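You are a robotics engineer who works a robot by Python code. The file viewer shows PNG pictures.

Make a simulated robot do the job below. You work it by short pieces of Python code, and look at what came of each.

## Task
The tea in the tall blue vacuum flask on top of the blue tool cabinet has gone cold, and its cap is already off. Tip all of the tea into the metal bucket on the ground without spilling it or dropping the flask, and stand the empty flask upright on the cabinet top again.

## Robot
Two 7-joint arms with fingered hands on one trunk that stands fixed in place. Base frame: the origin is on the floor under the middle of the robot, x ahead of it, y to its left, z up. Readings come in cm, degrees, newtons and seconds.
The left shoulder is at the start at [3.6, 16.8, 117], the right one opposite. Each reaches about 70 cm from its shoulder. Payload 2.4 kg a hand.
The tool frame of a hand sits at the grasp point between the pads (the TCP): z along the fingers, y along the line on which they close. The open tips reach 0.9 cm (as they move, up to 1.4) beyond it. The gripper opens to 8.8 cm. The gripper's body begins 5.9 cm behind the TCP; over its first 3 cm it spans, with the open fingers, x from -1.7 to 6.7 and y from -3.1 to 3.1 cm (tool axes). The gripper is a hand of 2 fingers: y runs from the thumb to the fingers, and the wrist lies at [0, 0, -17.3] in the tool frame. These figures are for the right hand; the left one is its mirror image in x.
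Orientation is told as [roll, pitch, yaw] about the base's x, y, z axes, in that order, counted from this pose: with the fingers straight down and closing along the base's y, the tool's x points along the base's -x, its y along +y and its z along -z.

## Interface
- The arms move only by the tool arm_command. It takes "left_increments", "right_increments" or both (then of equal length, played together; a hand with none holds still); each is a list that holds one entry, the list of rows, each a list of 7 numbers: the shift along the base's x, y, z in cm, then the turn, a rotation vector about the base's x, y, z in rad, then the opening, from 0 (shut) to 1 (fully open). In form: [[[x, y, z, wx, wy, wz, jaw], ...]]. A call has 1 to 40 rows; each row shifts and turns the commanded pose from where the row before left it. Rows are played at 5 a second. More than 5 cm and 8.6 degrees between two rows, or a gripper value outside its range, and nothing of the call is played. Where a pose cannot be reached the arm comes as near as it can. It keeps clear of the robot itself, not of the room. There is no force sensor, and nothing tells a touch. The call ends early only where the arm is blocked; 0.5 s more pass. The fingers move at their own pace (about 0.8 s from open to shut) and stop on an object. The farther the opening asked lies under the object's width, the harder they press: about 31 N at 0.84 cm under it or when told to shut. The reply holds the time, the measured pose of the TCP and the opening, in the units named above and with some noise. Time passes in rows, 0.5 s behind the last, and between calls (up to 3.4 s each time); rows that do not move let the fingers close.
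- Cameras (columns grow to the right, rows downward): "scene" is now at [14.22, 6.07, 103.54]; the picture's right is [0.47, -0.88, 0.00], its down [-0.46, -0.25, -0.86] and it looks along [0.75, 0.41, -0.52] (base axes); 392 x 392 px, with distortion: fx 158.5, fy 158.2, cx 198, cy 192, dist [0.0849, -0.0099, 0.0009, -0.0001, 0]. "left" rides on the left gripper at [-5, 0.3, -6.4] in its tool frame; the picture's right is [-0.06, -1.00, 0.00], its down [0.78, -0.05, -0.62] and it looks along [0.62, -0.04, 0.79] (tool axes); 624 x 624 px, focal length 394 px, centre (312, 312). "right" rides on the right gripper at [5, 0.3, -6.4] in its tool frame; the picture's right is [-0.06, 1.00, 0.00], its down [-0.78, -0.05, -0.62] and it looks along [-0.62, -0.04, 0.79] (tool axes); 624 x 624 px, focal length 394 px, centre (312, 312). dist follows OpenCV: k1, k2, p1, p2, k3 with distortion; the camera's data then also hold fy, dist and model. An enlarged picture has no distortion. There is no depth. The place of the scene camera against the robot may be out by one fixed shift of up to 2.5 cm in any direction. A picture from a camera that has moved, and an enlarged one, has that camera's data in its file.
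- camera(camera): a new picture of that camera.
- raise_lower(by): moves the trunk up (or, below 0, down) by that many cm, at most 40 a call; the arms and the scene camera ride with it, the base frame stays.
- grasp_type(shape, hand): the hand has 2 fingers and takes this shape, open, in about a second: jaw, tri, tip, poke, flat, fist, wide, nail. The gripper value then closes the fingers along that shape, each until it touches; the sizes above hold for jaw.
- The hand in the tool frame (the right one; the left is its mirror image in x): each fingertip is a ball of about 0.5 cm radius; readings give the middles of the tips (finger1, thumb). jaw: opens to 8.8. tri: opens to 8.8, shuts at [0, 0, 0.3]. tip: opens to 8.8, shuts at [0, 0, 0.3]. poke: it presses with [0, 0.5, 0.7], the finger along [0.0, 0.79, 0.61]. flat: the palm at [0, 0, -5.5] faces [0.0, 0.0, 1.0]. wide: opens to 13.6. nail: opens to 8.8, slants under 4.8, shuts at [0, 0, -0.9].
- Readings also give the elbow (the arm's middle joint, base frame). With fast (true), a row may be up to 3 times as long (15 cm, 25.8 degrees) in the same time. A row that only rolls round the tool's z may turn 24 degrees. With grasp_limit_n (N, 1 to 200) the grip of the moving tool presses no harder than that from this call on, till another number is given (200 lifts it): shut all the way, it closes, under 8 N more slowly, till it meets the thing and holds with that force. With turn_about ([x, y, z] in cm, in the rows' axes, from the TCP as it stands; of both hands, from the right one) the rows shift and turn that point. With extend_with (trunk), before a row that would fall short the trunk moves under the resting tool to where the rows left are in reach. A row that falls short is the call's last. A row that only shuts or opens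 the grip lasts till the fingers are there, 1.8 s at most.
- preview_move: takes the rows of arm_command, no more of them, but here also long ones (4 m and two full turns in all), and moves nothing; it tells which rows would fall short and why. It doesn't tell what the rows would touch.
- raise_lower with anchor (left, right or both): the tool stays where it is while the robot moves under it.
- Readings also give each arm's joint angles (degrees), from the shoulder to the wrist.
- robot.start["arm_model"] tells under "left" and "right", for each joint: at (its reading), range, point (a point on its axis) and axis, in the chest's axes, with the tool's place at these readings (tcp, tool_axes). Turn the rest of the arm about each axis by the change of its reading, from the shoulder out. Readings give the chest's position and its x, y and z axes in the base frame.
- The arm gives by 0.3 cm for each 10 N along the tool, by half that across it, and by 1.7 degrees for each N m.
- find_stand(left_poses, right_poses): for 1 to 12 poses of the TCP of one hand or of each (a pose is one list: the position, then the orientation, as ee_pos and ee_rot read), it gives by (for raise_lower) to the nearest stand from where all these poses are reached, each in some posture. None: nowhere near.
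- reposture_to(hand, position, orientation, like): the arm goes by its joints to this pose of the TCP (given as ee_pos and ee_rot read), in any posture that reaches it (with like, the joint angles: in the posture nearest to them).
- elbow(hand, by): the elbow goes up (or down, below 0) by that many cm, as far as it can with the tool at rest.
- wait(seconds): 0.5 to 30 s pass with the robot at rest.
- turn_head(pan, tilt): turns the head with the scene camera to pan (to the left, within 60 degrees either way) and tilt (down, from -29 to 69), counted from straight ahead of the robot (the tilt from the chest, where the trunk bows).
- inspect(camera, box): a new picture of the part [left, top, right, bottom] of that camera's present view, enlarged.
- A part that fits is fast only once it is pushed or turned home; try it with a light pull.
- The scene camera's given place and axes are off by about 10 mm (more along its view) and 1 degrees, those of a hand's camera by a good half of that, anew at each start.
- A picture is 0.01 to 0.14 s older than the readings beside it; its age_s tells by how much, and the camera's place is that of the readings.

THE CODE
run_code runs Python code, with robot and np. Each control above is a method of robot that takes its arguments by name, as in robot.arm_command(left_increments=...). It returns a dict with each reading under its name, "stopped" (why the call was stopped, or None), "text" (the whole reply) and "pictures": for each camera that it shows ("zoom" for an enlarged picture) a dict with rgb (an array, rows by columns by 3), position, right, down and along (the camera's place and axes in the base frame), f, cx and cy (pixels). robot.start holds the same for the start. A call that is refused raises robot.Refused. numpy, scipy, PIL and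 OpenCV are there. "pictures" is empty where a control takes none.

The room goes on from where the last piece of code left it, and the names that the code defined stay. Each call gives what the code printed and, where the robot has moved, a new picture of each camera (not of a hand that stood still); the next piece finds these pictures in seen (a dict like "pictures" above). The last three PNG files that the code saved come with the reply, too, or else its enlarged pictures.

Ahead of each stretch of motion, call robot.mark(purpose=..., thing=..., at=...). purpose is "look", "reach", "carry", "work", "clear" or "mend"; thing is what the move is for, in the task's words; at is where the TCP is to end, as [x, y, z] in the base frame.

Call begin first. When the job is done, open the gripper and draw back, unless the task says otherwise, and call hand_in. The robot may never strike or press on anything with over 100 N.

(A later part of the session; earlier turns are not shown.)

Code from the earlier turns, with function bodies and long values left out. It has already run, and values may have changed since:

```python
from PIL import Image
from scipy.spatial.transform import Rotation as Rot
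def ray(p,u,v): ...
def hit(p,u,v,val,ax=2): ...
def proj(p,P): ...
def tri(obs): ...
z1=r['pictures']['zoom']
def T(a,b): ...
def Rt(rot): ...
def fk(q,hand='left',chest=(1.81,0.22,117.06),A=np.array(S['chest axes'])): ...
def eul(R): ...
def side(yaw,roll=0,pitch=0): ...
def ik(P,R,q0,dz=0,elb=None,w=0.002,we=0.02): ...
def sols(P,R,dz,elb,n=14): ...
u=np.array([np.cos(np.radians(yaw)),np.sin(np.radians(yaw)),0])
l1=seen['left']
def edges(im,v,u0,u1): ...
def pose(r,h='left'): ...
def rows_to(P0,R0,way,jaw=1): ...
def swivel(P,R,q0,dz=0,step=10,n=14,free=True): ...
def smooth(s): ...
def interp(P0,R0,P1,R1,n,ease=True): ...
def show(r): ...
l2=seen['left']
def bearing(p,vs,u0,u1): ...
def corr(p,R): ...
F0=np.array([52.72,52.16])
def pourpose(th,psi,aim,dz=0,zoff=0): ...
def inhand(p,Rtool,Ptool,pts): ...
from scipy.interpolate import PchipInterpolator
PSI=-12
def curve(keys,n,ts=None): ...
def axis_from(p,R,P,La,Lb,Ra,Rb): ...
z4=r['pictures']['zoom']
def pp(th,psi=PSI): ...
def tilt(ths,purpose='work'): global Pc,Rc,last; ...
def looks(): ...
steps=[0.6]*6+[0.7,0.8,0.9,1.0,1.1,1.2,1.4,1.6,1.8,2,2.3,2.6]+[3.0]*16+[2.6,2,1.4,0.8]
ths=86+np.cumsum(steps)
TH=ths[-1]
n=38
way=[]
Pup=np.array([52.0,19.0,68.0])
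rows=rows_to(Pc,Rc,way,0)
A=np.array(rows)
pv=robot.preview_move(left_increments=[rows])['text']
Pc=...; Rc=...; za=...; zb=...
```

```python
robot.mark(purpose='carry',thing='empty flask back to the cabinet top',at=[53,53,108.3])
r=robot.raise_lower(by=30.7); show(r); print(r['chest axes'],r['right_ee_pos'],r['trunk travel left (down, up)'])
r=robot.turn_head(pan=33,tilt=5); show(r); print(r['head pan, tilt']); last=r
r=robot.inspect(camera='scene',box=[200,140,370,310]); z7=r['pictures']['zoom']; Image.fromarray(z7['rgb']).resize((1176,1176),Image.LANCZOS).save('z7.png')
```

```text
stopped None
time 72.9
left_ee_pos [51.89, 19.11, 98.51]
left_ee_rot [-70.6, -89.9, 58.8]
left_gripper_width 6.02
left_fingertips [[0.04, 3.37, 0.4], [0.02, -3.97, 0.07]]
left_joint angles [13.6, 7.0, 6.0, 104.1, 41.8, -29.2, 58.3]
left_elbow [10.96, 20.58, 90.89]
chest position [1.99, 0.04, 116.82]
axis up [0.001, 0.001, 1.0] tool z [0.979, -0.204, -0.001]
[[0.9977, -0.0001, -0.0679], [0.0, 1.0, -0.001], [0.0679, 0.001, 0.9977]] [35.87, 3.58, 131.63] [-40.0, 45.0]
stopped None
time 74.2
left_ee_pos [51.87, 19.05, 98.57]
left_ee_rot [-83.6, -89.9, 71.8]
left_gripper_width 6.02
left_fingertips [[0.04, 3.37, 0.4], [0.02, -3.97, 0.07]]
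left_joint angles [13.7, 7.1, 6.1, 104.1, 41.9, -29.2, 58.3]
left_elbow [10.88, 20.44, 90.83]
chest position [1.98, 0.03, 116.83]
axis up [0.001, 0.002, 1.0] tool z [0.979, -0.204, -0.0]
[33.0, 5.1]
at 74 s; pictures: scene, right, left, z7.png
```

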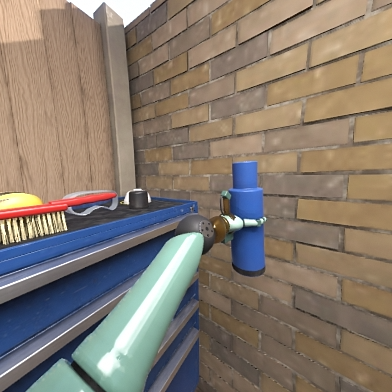

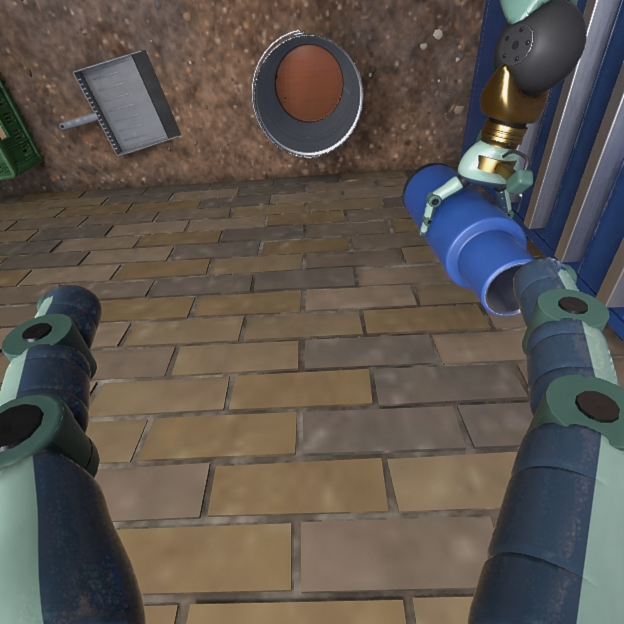

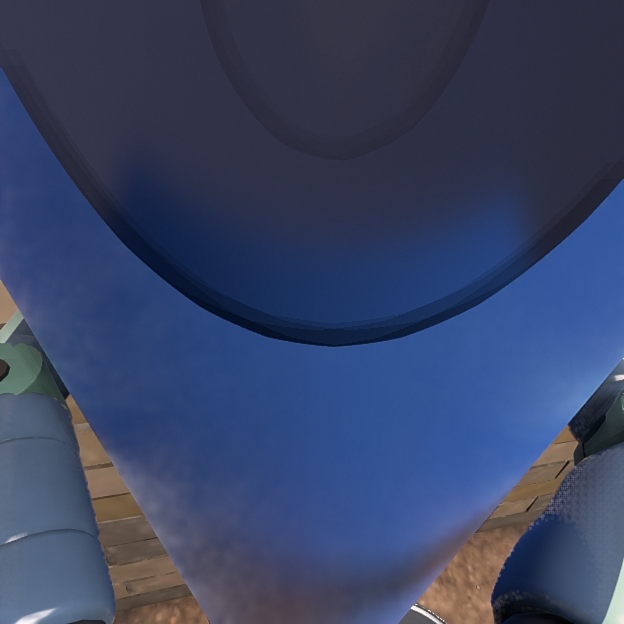

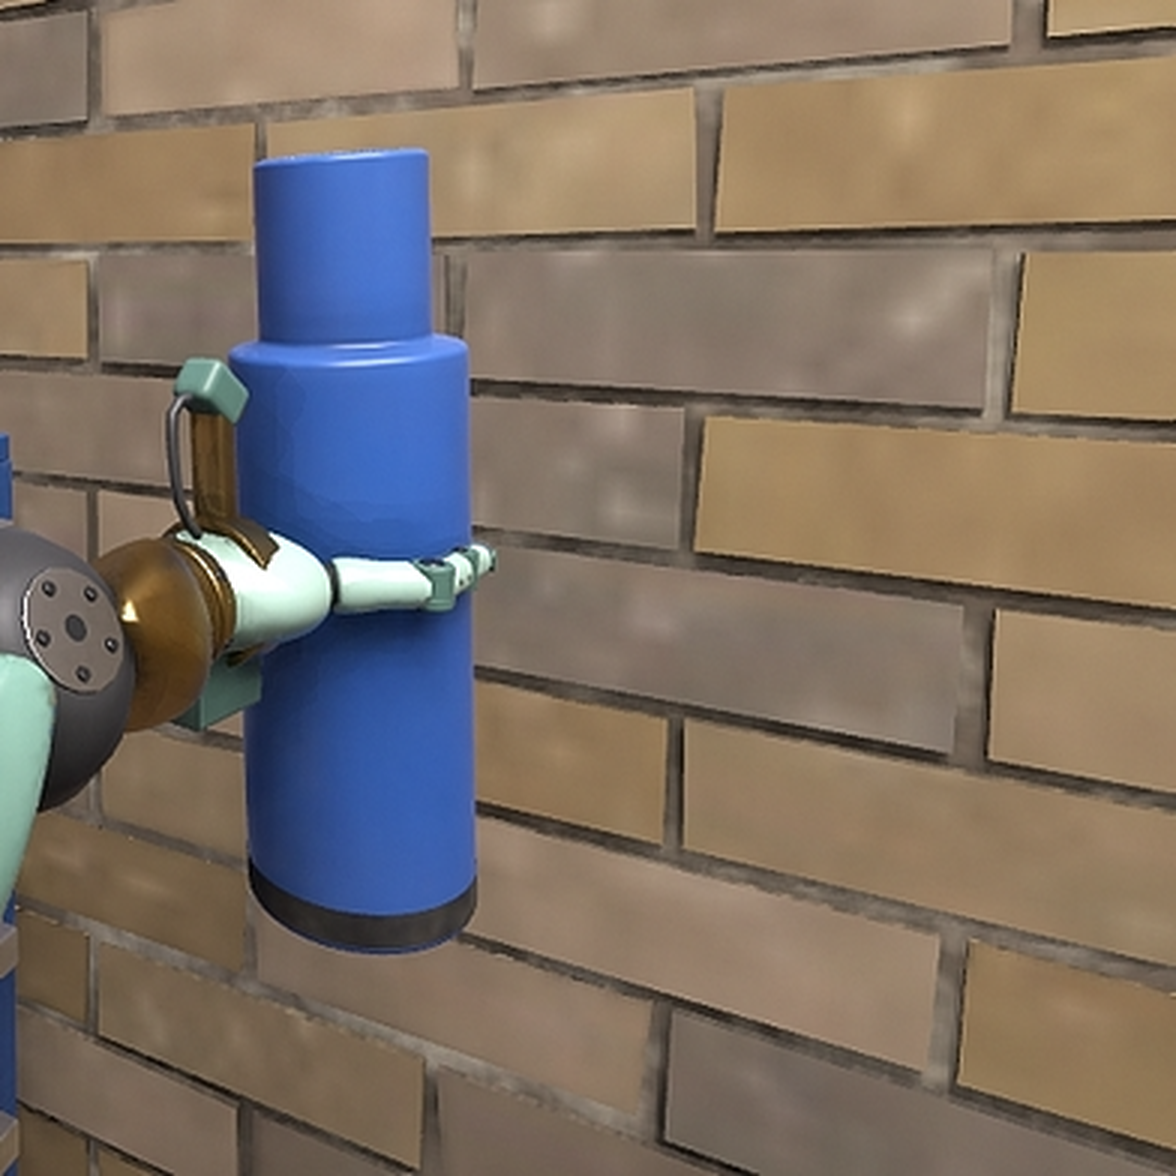

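```python
l7=seen['left']; P,R=pose(last)
ang,c=axis_from(l7,R,P,(0,278),(208,622),(623,358),(403,622)); print('lean y,z',ang,'centre',c)
def plane(p,a,b,k=3):
    n=np.cross(ray(p,a[0]/k,a[1]/k),ray(p,b[0]/k,b[1]/k)); return n/np.linalg.norm(n)
def lean_scene(p,La,Lb,Ra,Rb):
    n=plane(p,La,Lb)+plane(p,Ra,Rb); n/=np.linalg.norm(n); return n
n7=lean_scene(z7,(230,365),(249,860),(469,350),(476,870)); print('scene plane now',n7,np.degrees(np.arcsin(n7[2])))
n1=lean_scene(z1,(419,360),(422,1030),(705,360),(709,1025)); print('scene plane standing',n1,np.degrees(np.arcsin(n1[2])))
ax=R@np.array([-1,*np.tan(np.radians(ang))]); ax/=np.linalg.norm(ax); print('axis from hand cam',ax,np.degrees(np.arcsin(ax@n7)))
# heights along the axis, relative to the TCP, from the scene picture
def along(p,P,R,c,ang,uv,rad):
    ax=R@np.array([-1,*np.tan(np.radians(ang))]); ax/=np.linalg.norm(ax); C=P+R@c
    o=np.array(p['position'])+np.array([-0.9,1.1,-0.9]); d=ray(p,uv[0]/3,uv[1]/3)
    w=o-C; wp=w-(w@ax)*ax; dp=d-(d@ax)*ax
    a_,b_,c_=dp@dp,2*wp@dp,wp@wp-rad**2; t=(-b_-np.sqrt(max(b_*b_-4*a_*c_,0)))/2/a_
    return (w+t*d)@ax
P4,R4=np.array([51.37,16.85,104.04]),Rt([-46.4,-89.8,34.4])
print('before: band',along(z4,P4,R4,np.array([0,.12,-.43]),[.57,-1.12],(600,1016),3.76),'top',along(z4,P4,R4,np.array([0,.12,-.43]),[.57,-1.12],(575,107),2.7))
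print('now: band',along(z7,P,R,c,ang,(368,916),3.76),'top',along(z7,P,R,c,ang,(345,155),2.7))
print('cap',tri([(l1,198,213),(z1,332/3,808/3)]),tri([(l1,198,213),(l2,170,226)]))
```

```text
lean y,z [ 1.53 -3.25] centre [ 0.   -0.21 -0.76]
scene plane now [-0.29  0.96 -0.05] -2.8771705174999567
scene plane standing [-0.72  0.69 -0.  ] -0.2592906050638922
axis from hand cam [-0.05  0.04  1.  ] 0.10319353958491045
before: band -10.602309506329506 top 13.069689581282063
now: band -10.707698697265293 top 13.051506525829627
cap (array([ 52.21,  60.05, 104.16]), [np.float64(0.8439630278213427), np.float64(0.8439630278213521)]) (array([ 52.97,  62.74, 103.2 ]), [np.float64(0.01708318766666677), np.float64(0.017083187666676238)])
at 74 s; pictures: none, as the robot has not moved
```

```python
def hitc(p,uu,vv,z):
    o=corr(p,side(42)); d=ray(p,uu,vv); return o+d*(z-o[2])/d[2]
print('flask base front',hitc(l1,301,402,96.6),'cap base front',hitc(l1,203,313,96.6),hitc(l2,178,349,96.6),'cap base left',hitc(l1,159,283,96.6))
print('rim inner top',hitc(l1,200,517,97.6),hitc(l1,478,264,97.6))
a_t=np.array([-1,np.tan(np.radians(1.2)),np.tan(np.radians(-3.1))]); a_t/=np.linalg.norm(a_t)
v=np.cross(a_t,[-1,0,0]); Rcor=Rot.from_rotvec(v/np.linalg.norm(v)*np.arcsin(np.linalg.norm(v))).as_matrix()
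Rp=side(42)@Rcor; print('axis at place',Rp@a_t)
ct=np.array([0,-0.35,-0.75])
FP=np.array([52.7,53.6])
Pp=np.array([*FP,108.3])-Rp@ct; print(Pp)
Pc=np.array(last['left_ee_pos'])
keys=np.array([[*Pc,PSI,0],[52,29.5,108,7,0.4],[52.3,41,111.8,27,0.8],[Pp[0]-0.2,Pp[1]-2.2,111.5,40.5,1],[Pp[0],Pp[1],109.6,42,1]])
ts=np.r_[0,np.cumsum(np.linalg.norm(np.diff(keys[:,:3],axis=0),axis=1))]; ts/=ts[-1]; f=PchipInterpolator(ts,keys)
n=28; way=[]
for i in range(1,n+1):
    k=f(smooth(i/n)); way.append((k[:3],side(k[3])@Rot.from_rotvec(Rot.from_matrix(Rcor).as_rotvec()*k[4]).as_matrix()))
for p,Rr in way[12:]: print((p+Rr@ct-11.7*(Rr@a_t)).round(1),end=' ')
rows=rows_to(Pc,side(PSI),way,0)
pv=robot.preview_move(left_increments=[rows])['text']; print(pv)
```

```text
flask base front [50.06 49.48 96.6 ] cap base front [50.84 59.7  96.6 ] [50.91 59.67 96.6 ] cap base left [50.61 64.95 96.6 ]
rim inner top [42.31 47.83 97.6 ] [70.92 48.45 97.6 ]
axis at place [-0. -0.  1.]
[ 53.02  54.36 108.27]
[51.7 32.4 98. ] [51.8 34.5 98.9] [51.8 36.6 99.6] [ 51.9  38.7 100. ] [ 51.9  40.7 100.1] [ 52.   42.7 100.1] [ 52.1  44.7 100.1] [ 52.2  46.6 100.1] [ 52.3  48.3 100. ] [52.4 49.8 99.9] [52.4 51.  99.9] [52.5 52.  99.6] [52.6 52.7 99. ] [52.7 53.2 98.4] [52.7 53.5 98.1] [52.7 53.6 97.9] every row is in reach
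left fingertips at the last pose, as now bent (base frame): [[51.1, 57.1, 109.7], [55.8, 51.4, 109.6]]
at 74 s; pictures: scene
```

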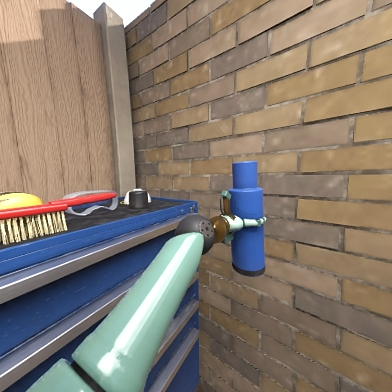

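```python
robot.mark(purpose='carry',thing='empty flask back to the cabinet top',at=[float(x) for x in Pp])
r=robot.arm_command(left_increments=[rows]); show(r); last=r; Pc,Rc=way[-1]
r=robot.inspect(camera='scene',box=[115,125,205,215]); z8=r['pictures']['zoom']; Image.fromarray(z8['rgb']).resize((1176,1176),Image.LANCZOS).save('z8.png')
```

```text
stopped None
time 81.0
left_ee_pos [53.05, 54.2, 109.77]
left_ee_rot [18.8, -86.6, 23.3]
left_gripper_width 5.98
left_fingertips [[-0.03, 3.33, 0.43], [0.06, -3.92, 0.13]]
left_joint angles [51.1, 15.7, 39.2, 74.3, -8.9, -32.6, 77.8]
left_elbow [23.87, 25.64, 100.52]
chest position [1.96, 0.18, 116.89]
axis up [0.054, 0.023, 0.998] tool z [0.74, 0.67, -0.056]
at 81 s; pictures: scene, left, z8.png
```

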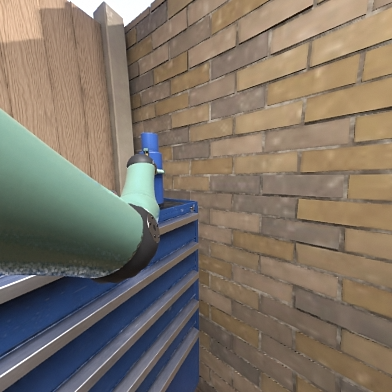

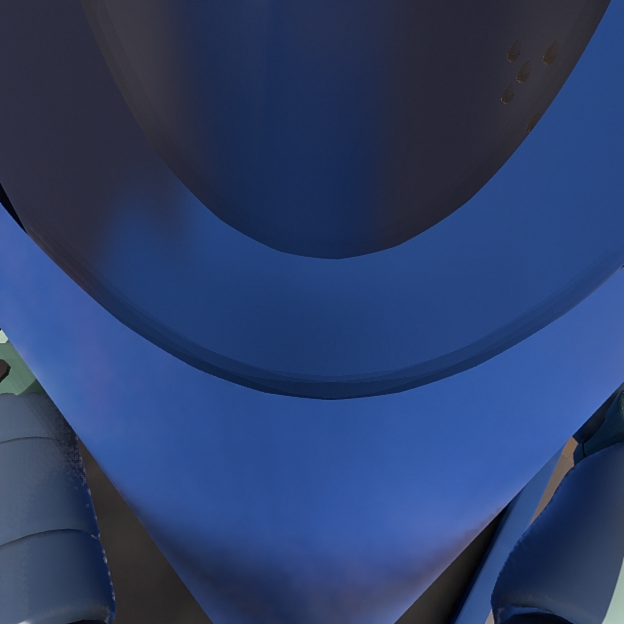

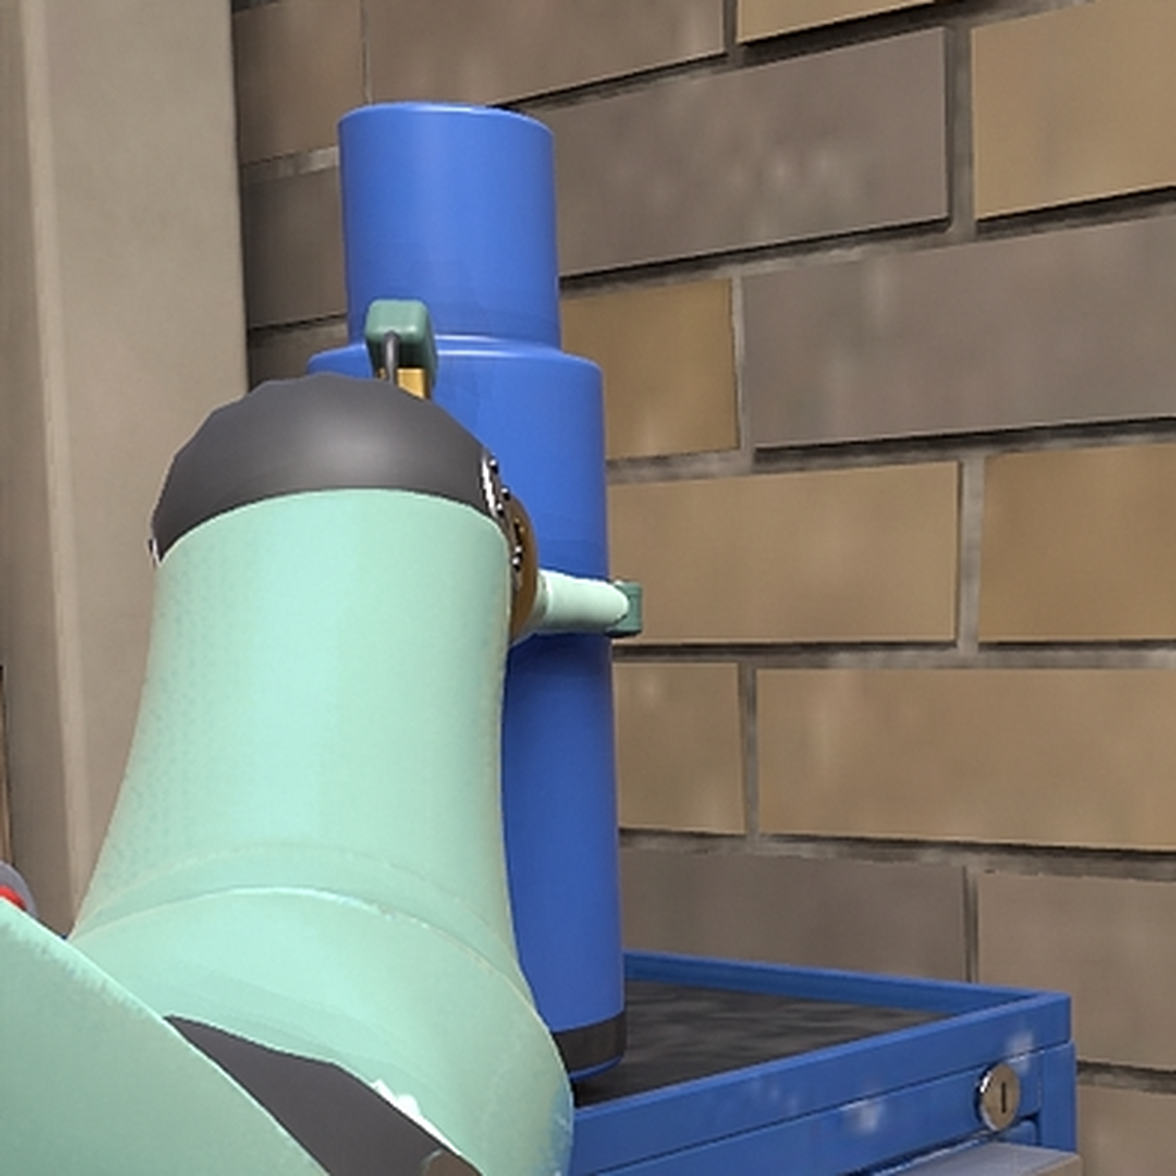

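```python
l8=seen['left']; P,R=pose(last)
ang,c=axis_from(l8,R,P,(0,328),(214,622),(623,383),(396,622)); print('lean y,z',ang,'centre',c)
a_t=np.array([-1,*np.tan(np.radians(ang-[0.36,-0.15]))]); a_t/=np.linalg.norm(a_t); print('world axis',np.degrees(R@a_t))
print('base centre',P+R@(c-[0,0.15,0])-11.7*(R@a_t))
n8=lean_scene(z8,(338,125),(349,340),(554,135),(561,345)); print('neck',np.degrees(np.arcsin(n8[2])))
n8=plane(z8,(604,375),(625,1010)); print('right edge',np.degrees(np.arcsin(n8[2])), 'standing', np.degrees(np.arcsin(plane(z1,(705,360),(709,1025))[2])))
Image.fromarray(l8['rgb'][300:624]).resize((1248,648),Image.LANCZOS).save('l8.png')
```

```text
lean y,z [ 1.69 -5.14] centre [ 0.   -0.16 -0.95]
world axis [-1.46 -1.02 57.27]
base centre [52.85 53.54 98.12]
neck -0.8009818775684069
right edge -0.6628657066816024 standing -0.31457441634670724
at 81 s; pictures: l8.png
```

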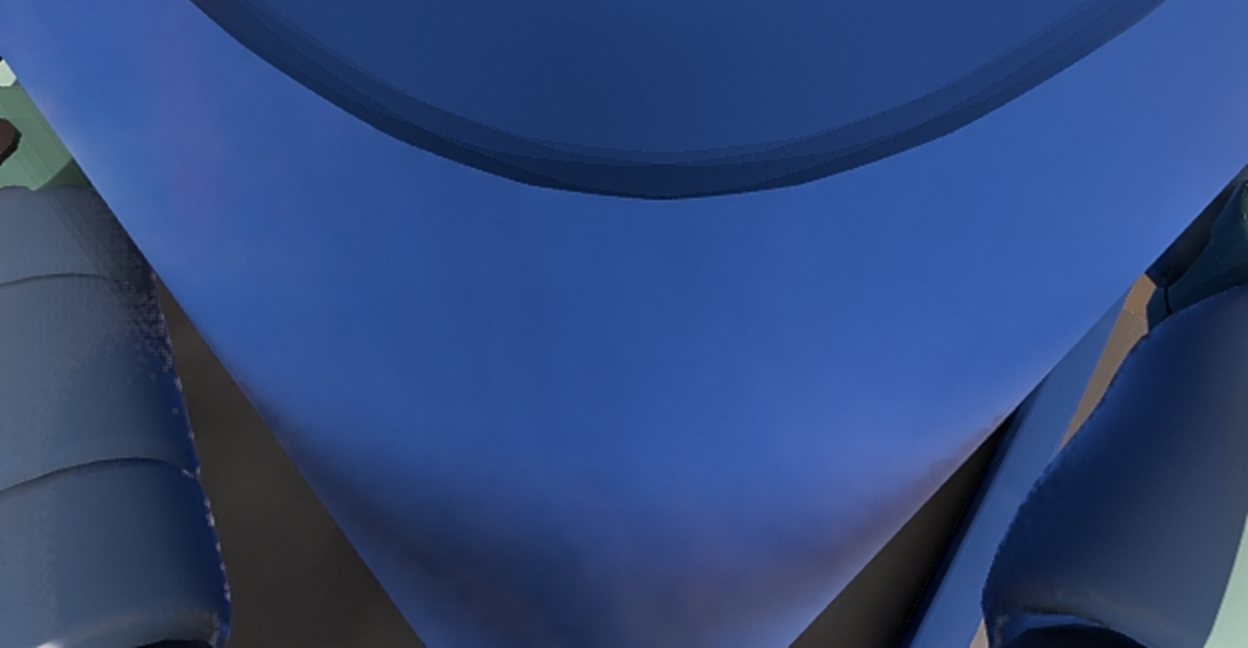

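```python
aw=R@a_t; v=np.cross(aw,[0,0,1]); dR=Rot.from_rotvec(v).as_matrix()
base=P+R@c-11.7*aw
P1=base+dR@(P-base); P1[2]=108.15; R1=dR@R
print(P1)
rows=rows_to(P,R,interp(P,R,P1,R1,7),0)
robot.mark(purpose='carry',thing='empty flask back to the cabinet top',at=[float(x) for x in P1])
r=robot.arm_command(left_increments=[rows]); show(r); last=r; Pc,Rc=P1,R1
r=robot.inspect(camera='scene',box=[115,125,205,215]); z9=r['pictures']['zoom']; Image.fromarray(z9['rgb']).resize((1176,1176),Image.LANCZOS).save('z9.png')
# height of the flask's top front edge, now and as it first stood
def topz(p,uv,F):
    d=ray(p,uv[0]/3,uv[1]/3); o=np.array(p['position']); dist=np.linalg.norm(F-(o[:2]+[-0.9,1.1]))-2.7
    return o[2]+d[2]/np.hypot(*d[:2])*dist
print('first',topz(z1,(560,102),F0),'hover',topz(z8,(440,101),np.array([52.3,53.2])))
```

```text
[ 53.35  54.41 108.15]
stopped None
time 82.5
left_ee_pos [53.28, 54.45, 108.63]
left_ee_rot [15.3, -85.4, 26.7]
left_gripper_width 5.97
left_fingertips [[-0.03, 3.33, 0.43], [0.06, -3.92, 0.13]]
left_joint angles [51.2, 15.9, 39.7, 71.9, -9.2, -31.6, 77.8]
left_elbow [23.89, 26.08, 101.17]
chest position [1.94, 0.09, 116.92]
axis up [0.072, 0.036, 0.997] tool z [0.74, 0.668, -0.077]
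first 122.5317292670309 hover 123.61945142302599
at 83 s; pictures: scene, left, z9.png
```

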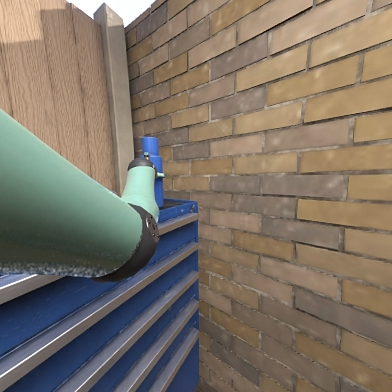

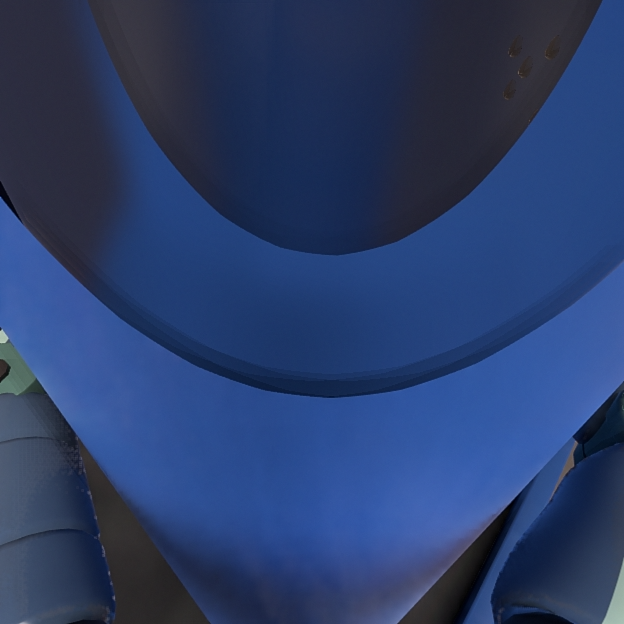

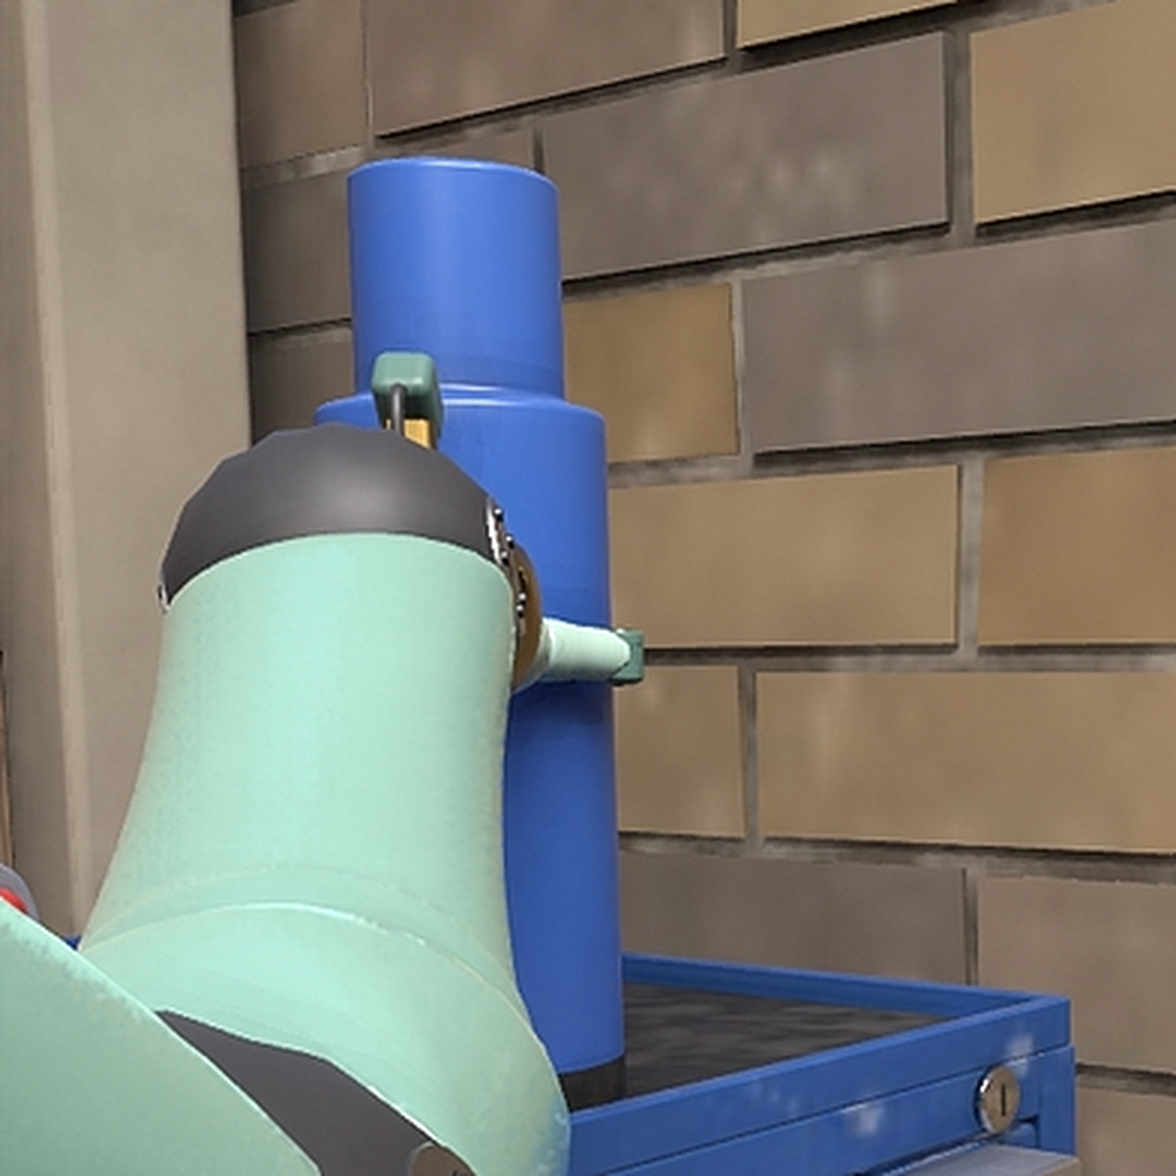

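```python
P,R=pose(last)
rows=[[0,0,0.2,0,0,0,0],[0,0,0.15,0,0,0,0.65],[0,0,0,0,0,0,0.74],[0,0,0,0,0,0,0.82],[0,0,0,0,0,0,0.9],[0,0,0,0,0,0,1.0],[0,0,0,0,0,0,1.0]]
Pb=P-u*13.5+np.array([0,0,1.0])
rows+=rows_to(P,R,interp(P,R,Pb,R,11),1.0)
pv=robot.preview_move(left_increments=[rows])['text']; print(pv)
if pv.startswith('every'):
    robot.mark(purpose='clear',thing='empty flask on the cabinet top',at=[float(x) for x in Pb])
    r=robot.arm_command(left_increments=[rows]); show(r); last=r
    r=robot.inspect(camera='scene',box=[95,120,205,230]); z10=r['pictures']['zoom']; Image.fromarray(z10['rgb']).resize((980,980),Image.LANCZOS).save('z10.png')
    r=robot.inspect(camera='right',box=[190,0,430,200]); Image.fromarray(r['pictures']['zoom']['rgb']).save('z11.png')
```

```text
every row is in reach
left fingertips at the last pose, as now bent (base frame): [[41.4, 48.2, 109.5], [46.0, 42.6, 109.3]]
stopped None
time 87.4
left_ee_pos [43.26, 45.53, 109.42]
left_ee_rot [15.6, -85.0, 26.4]
left_gripper_width 8.78
left_fingertips [[-0.03, 4.92, 0.31], [0.05, -4.93, 0.3]]
left_joint angles [32.9, 0.7, 39.7, 116.4, -8.8, -53.1, 76.7]
left_elbow [18.77, 18.75, 94.62]
chest position [1.95, 0.14, 117.13]
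axis up [0.078, 0.039, 0.996] tool z [0.74, 0.668, -0.084]
at 87 s; pictures: scene, left, z10.png, z11.png
```

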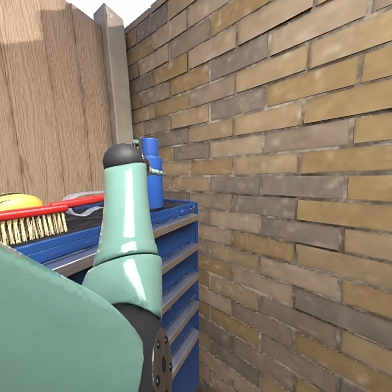

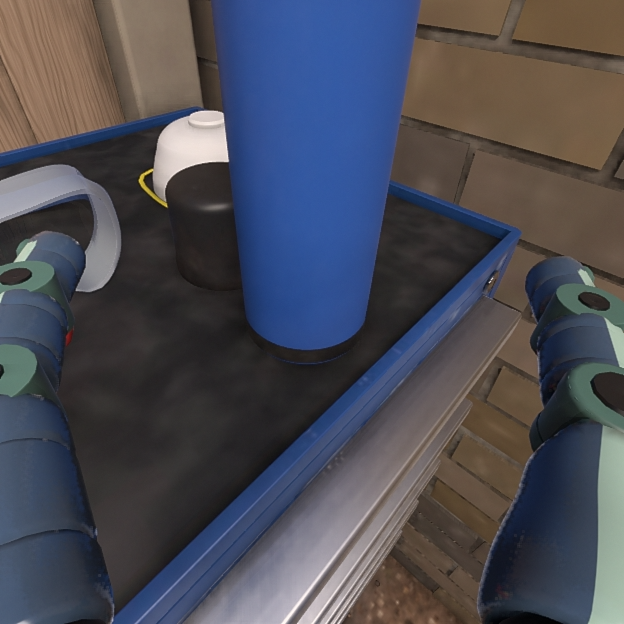

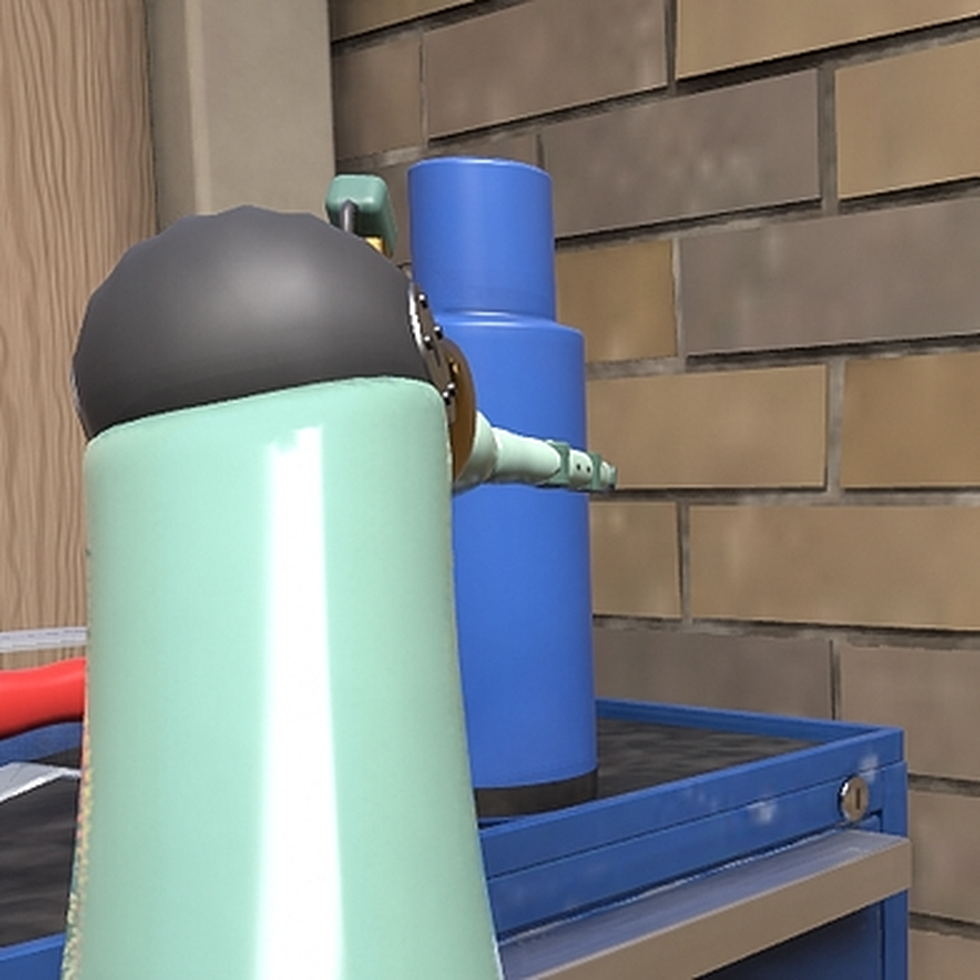

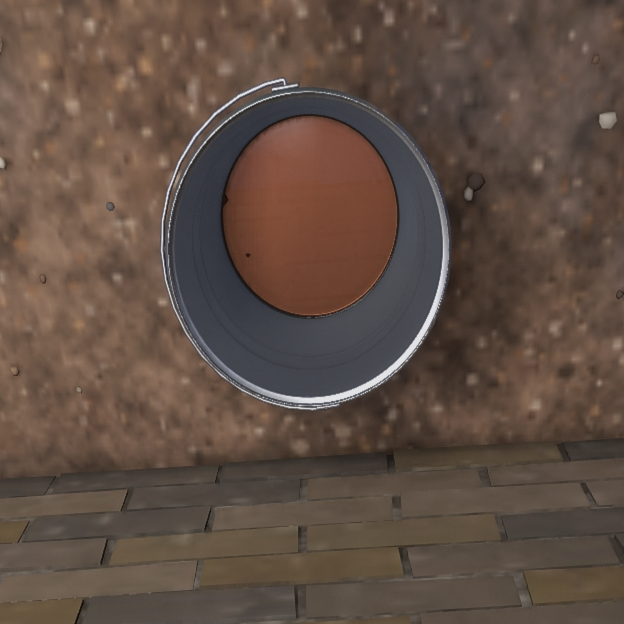

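Request:
hand_in()

```text
Handed in.
```

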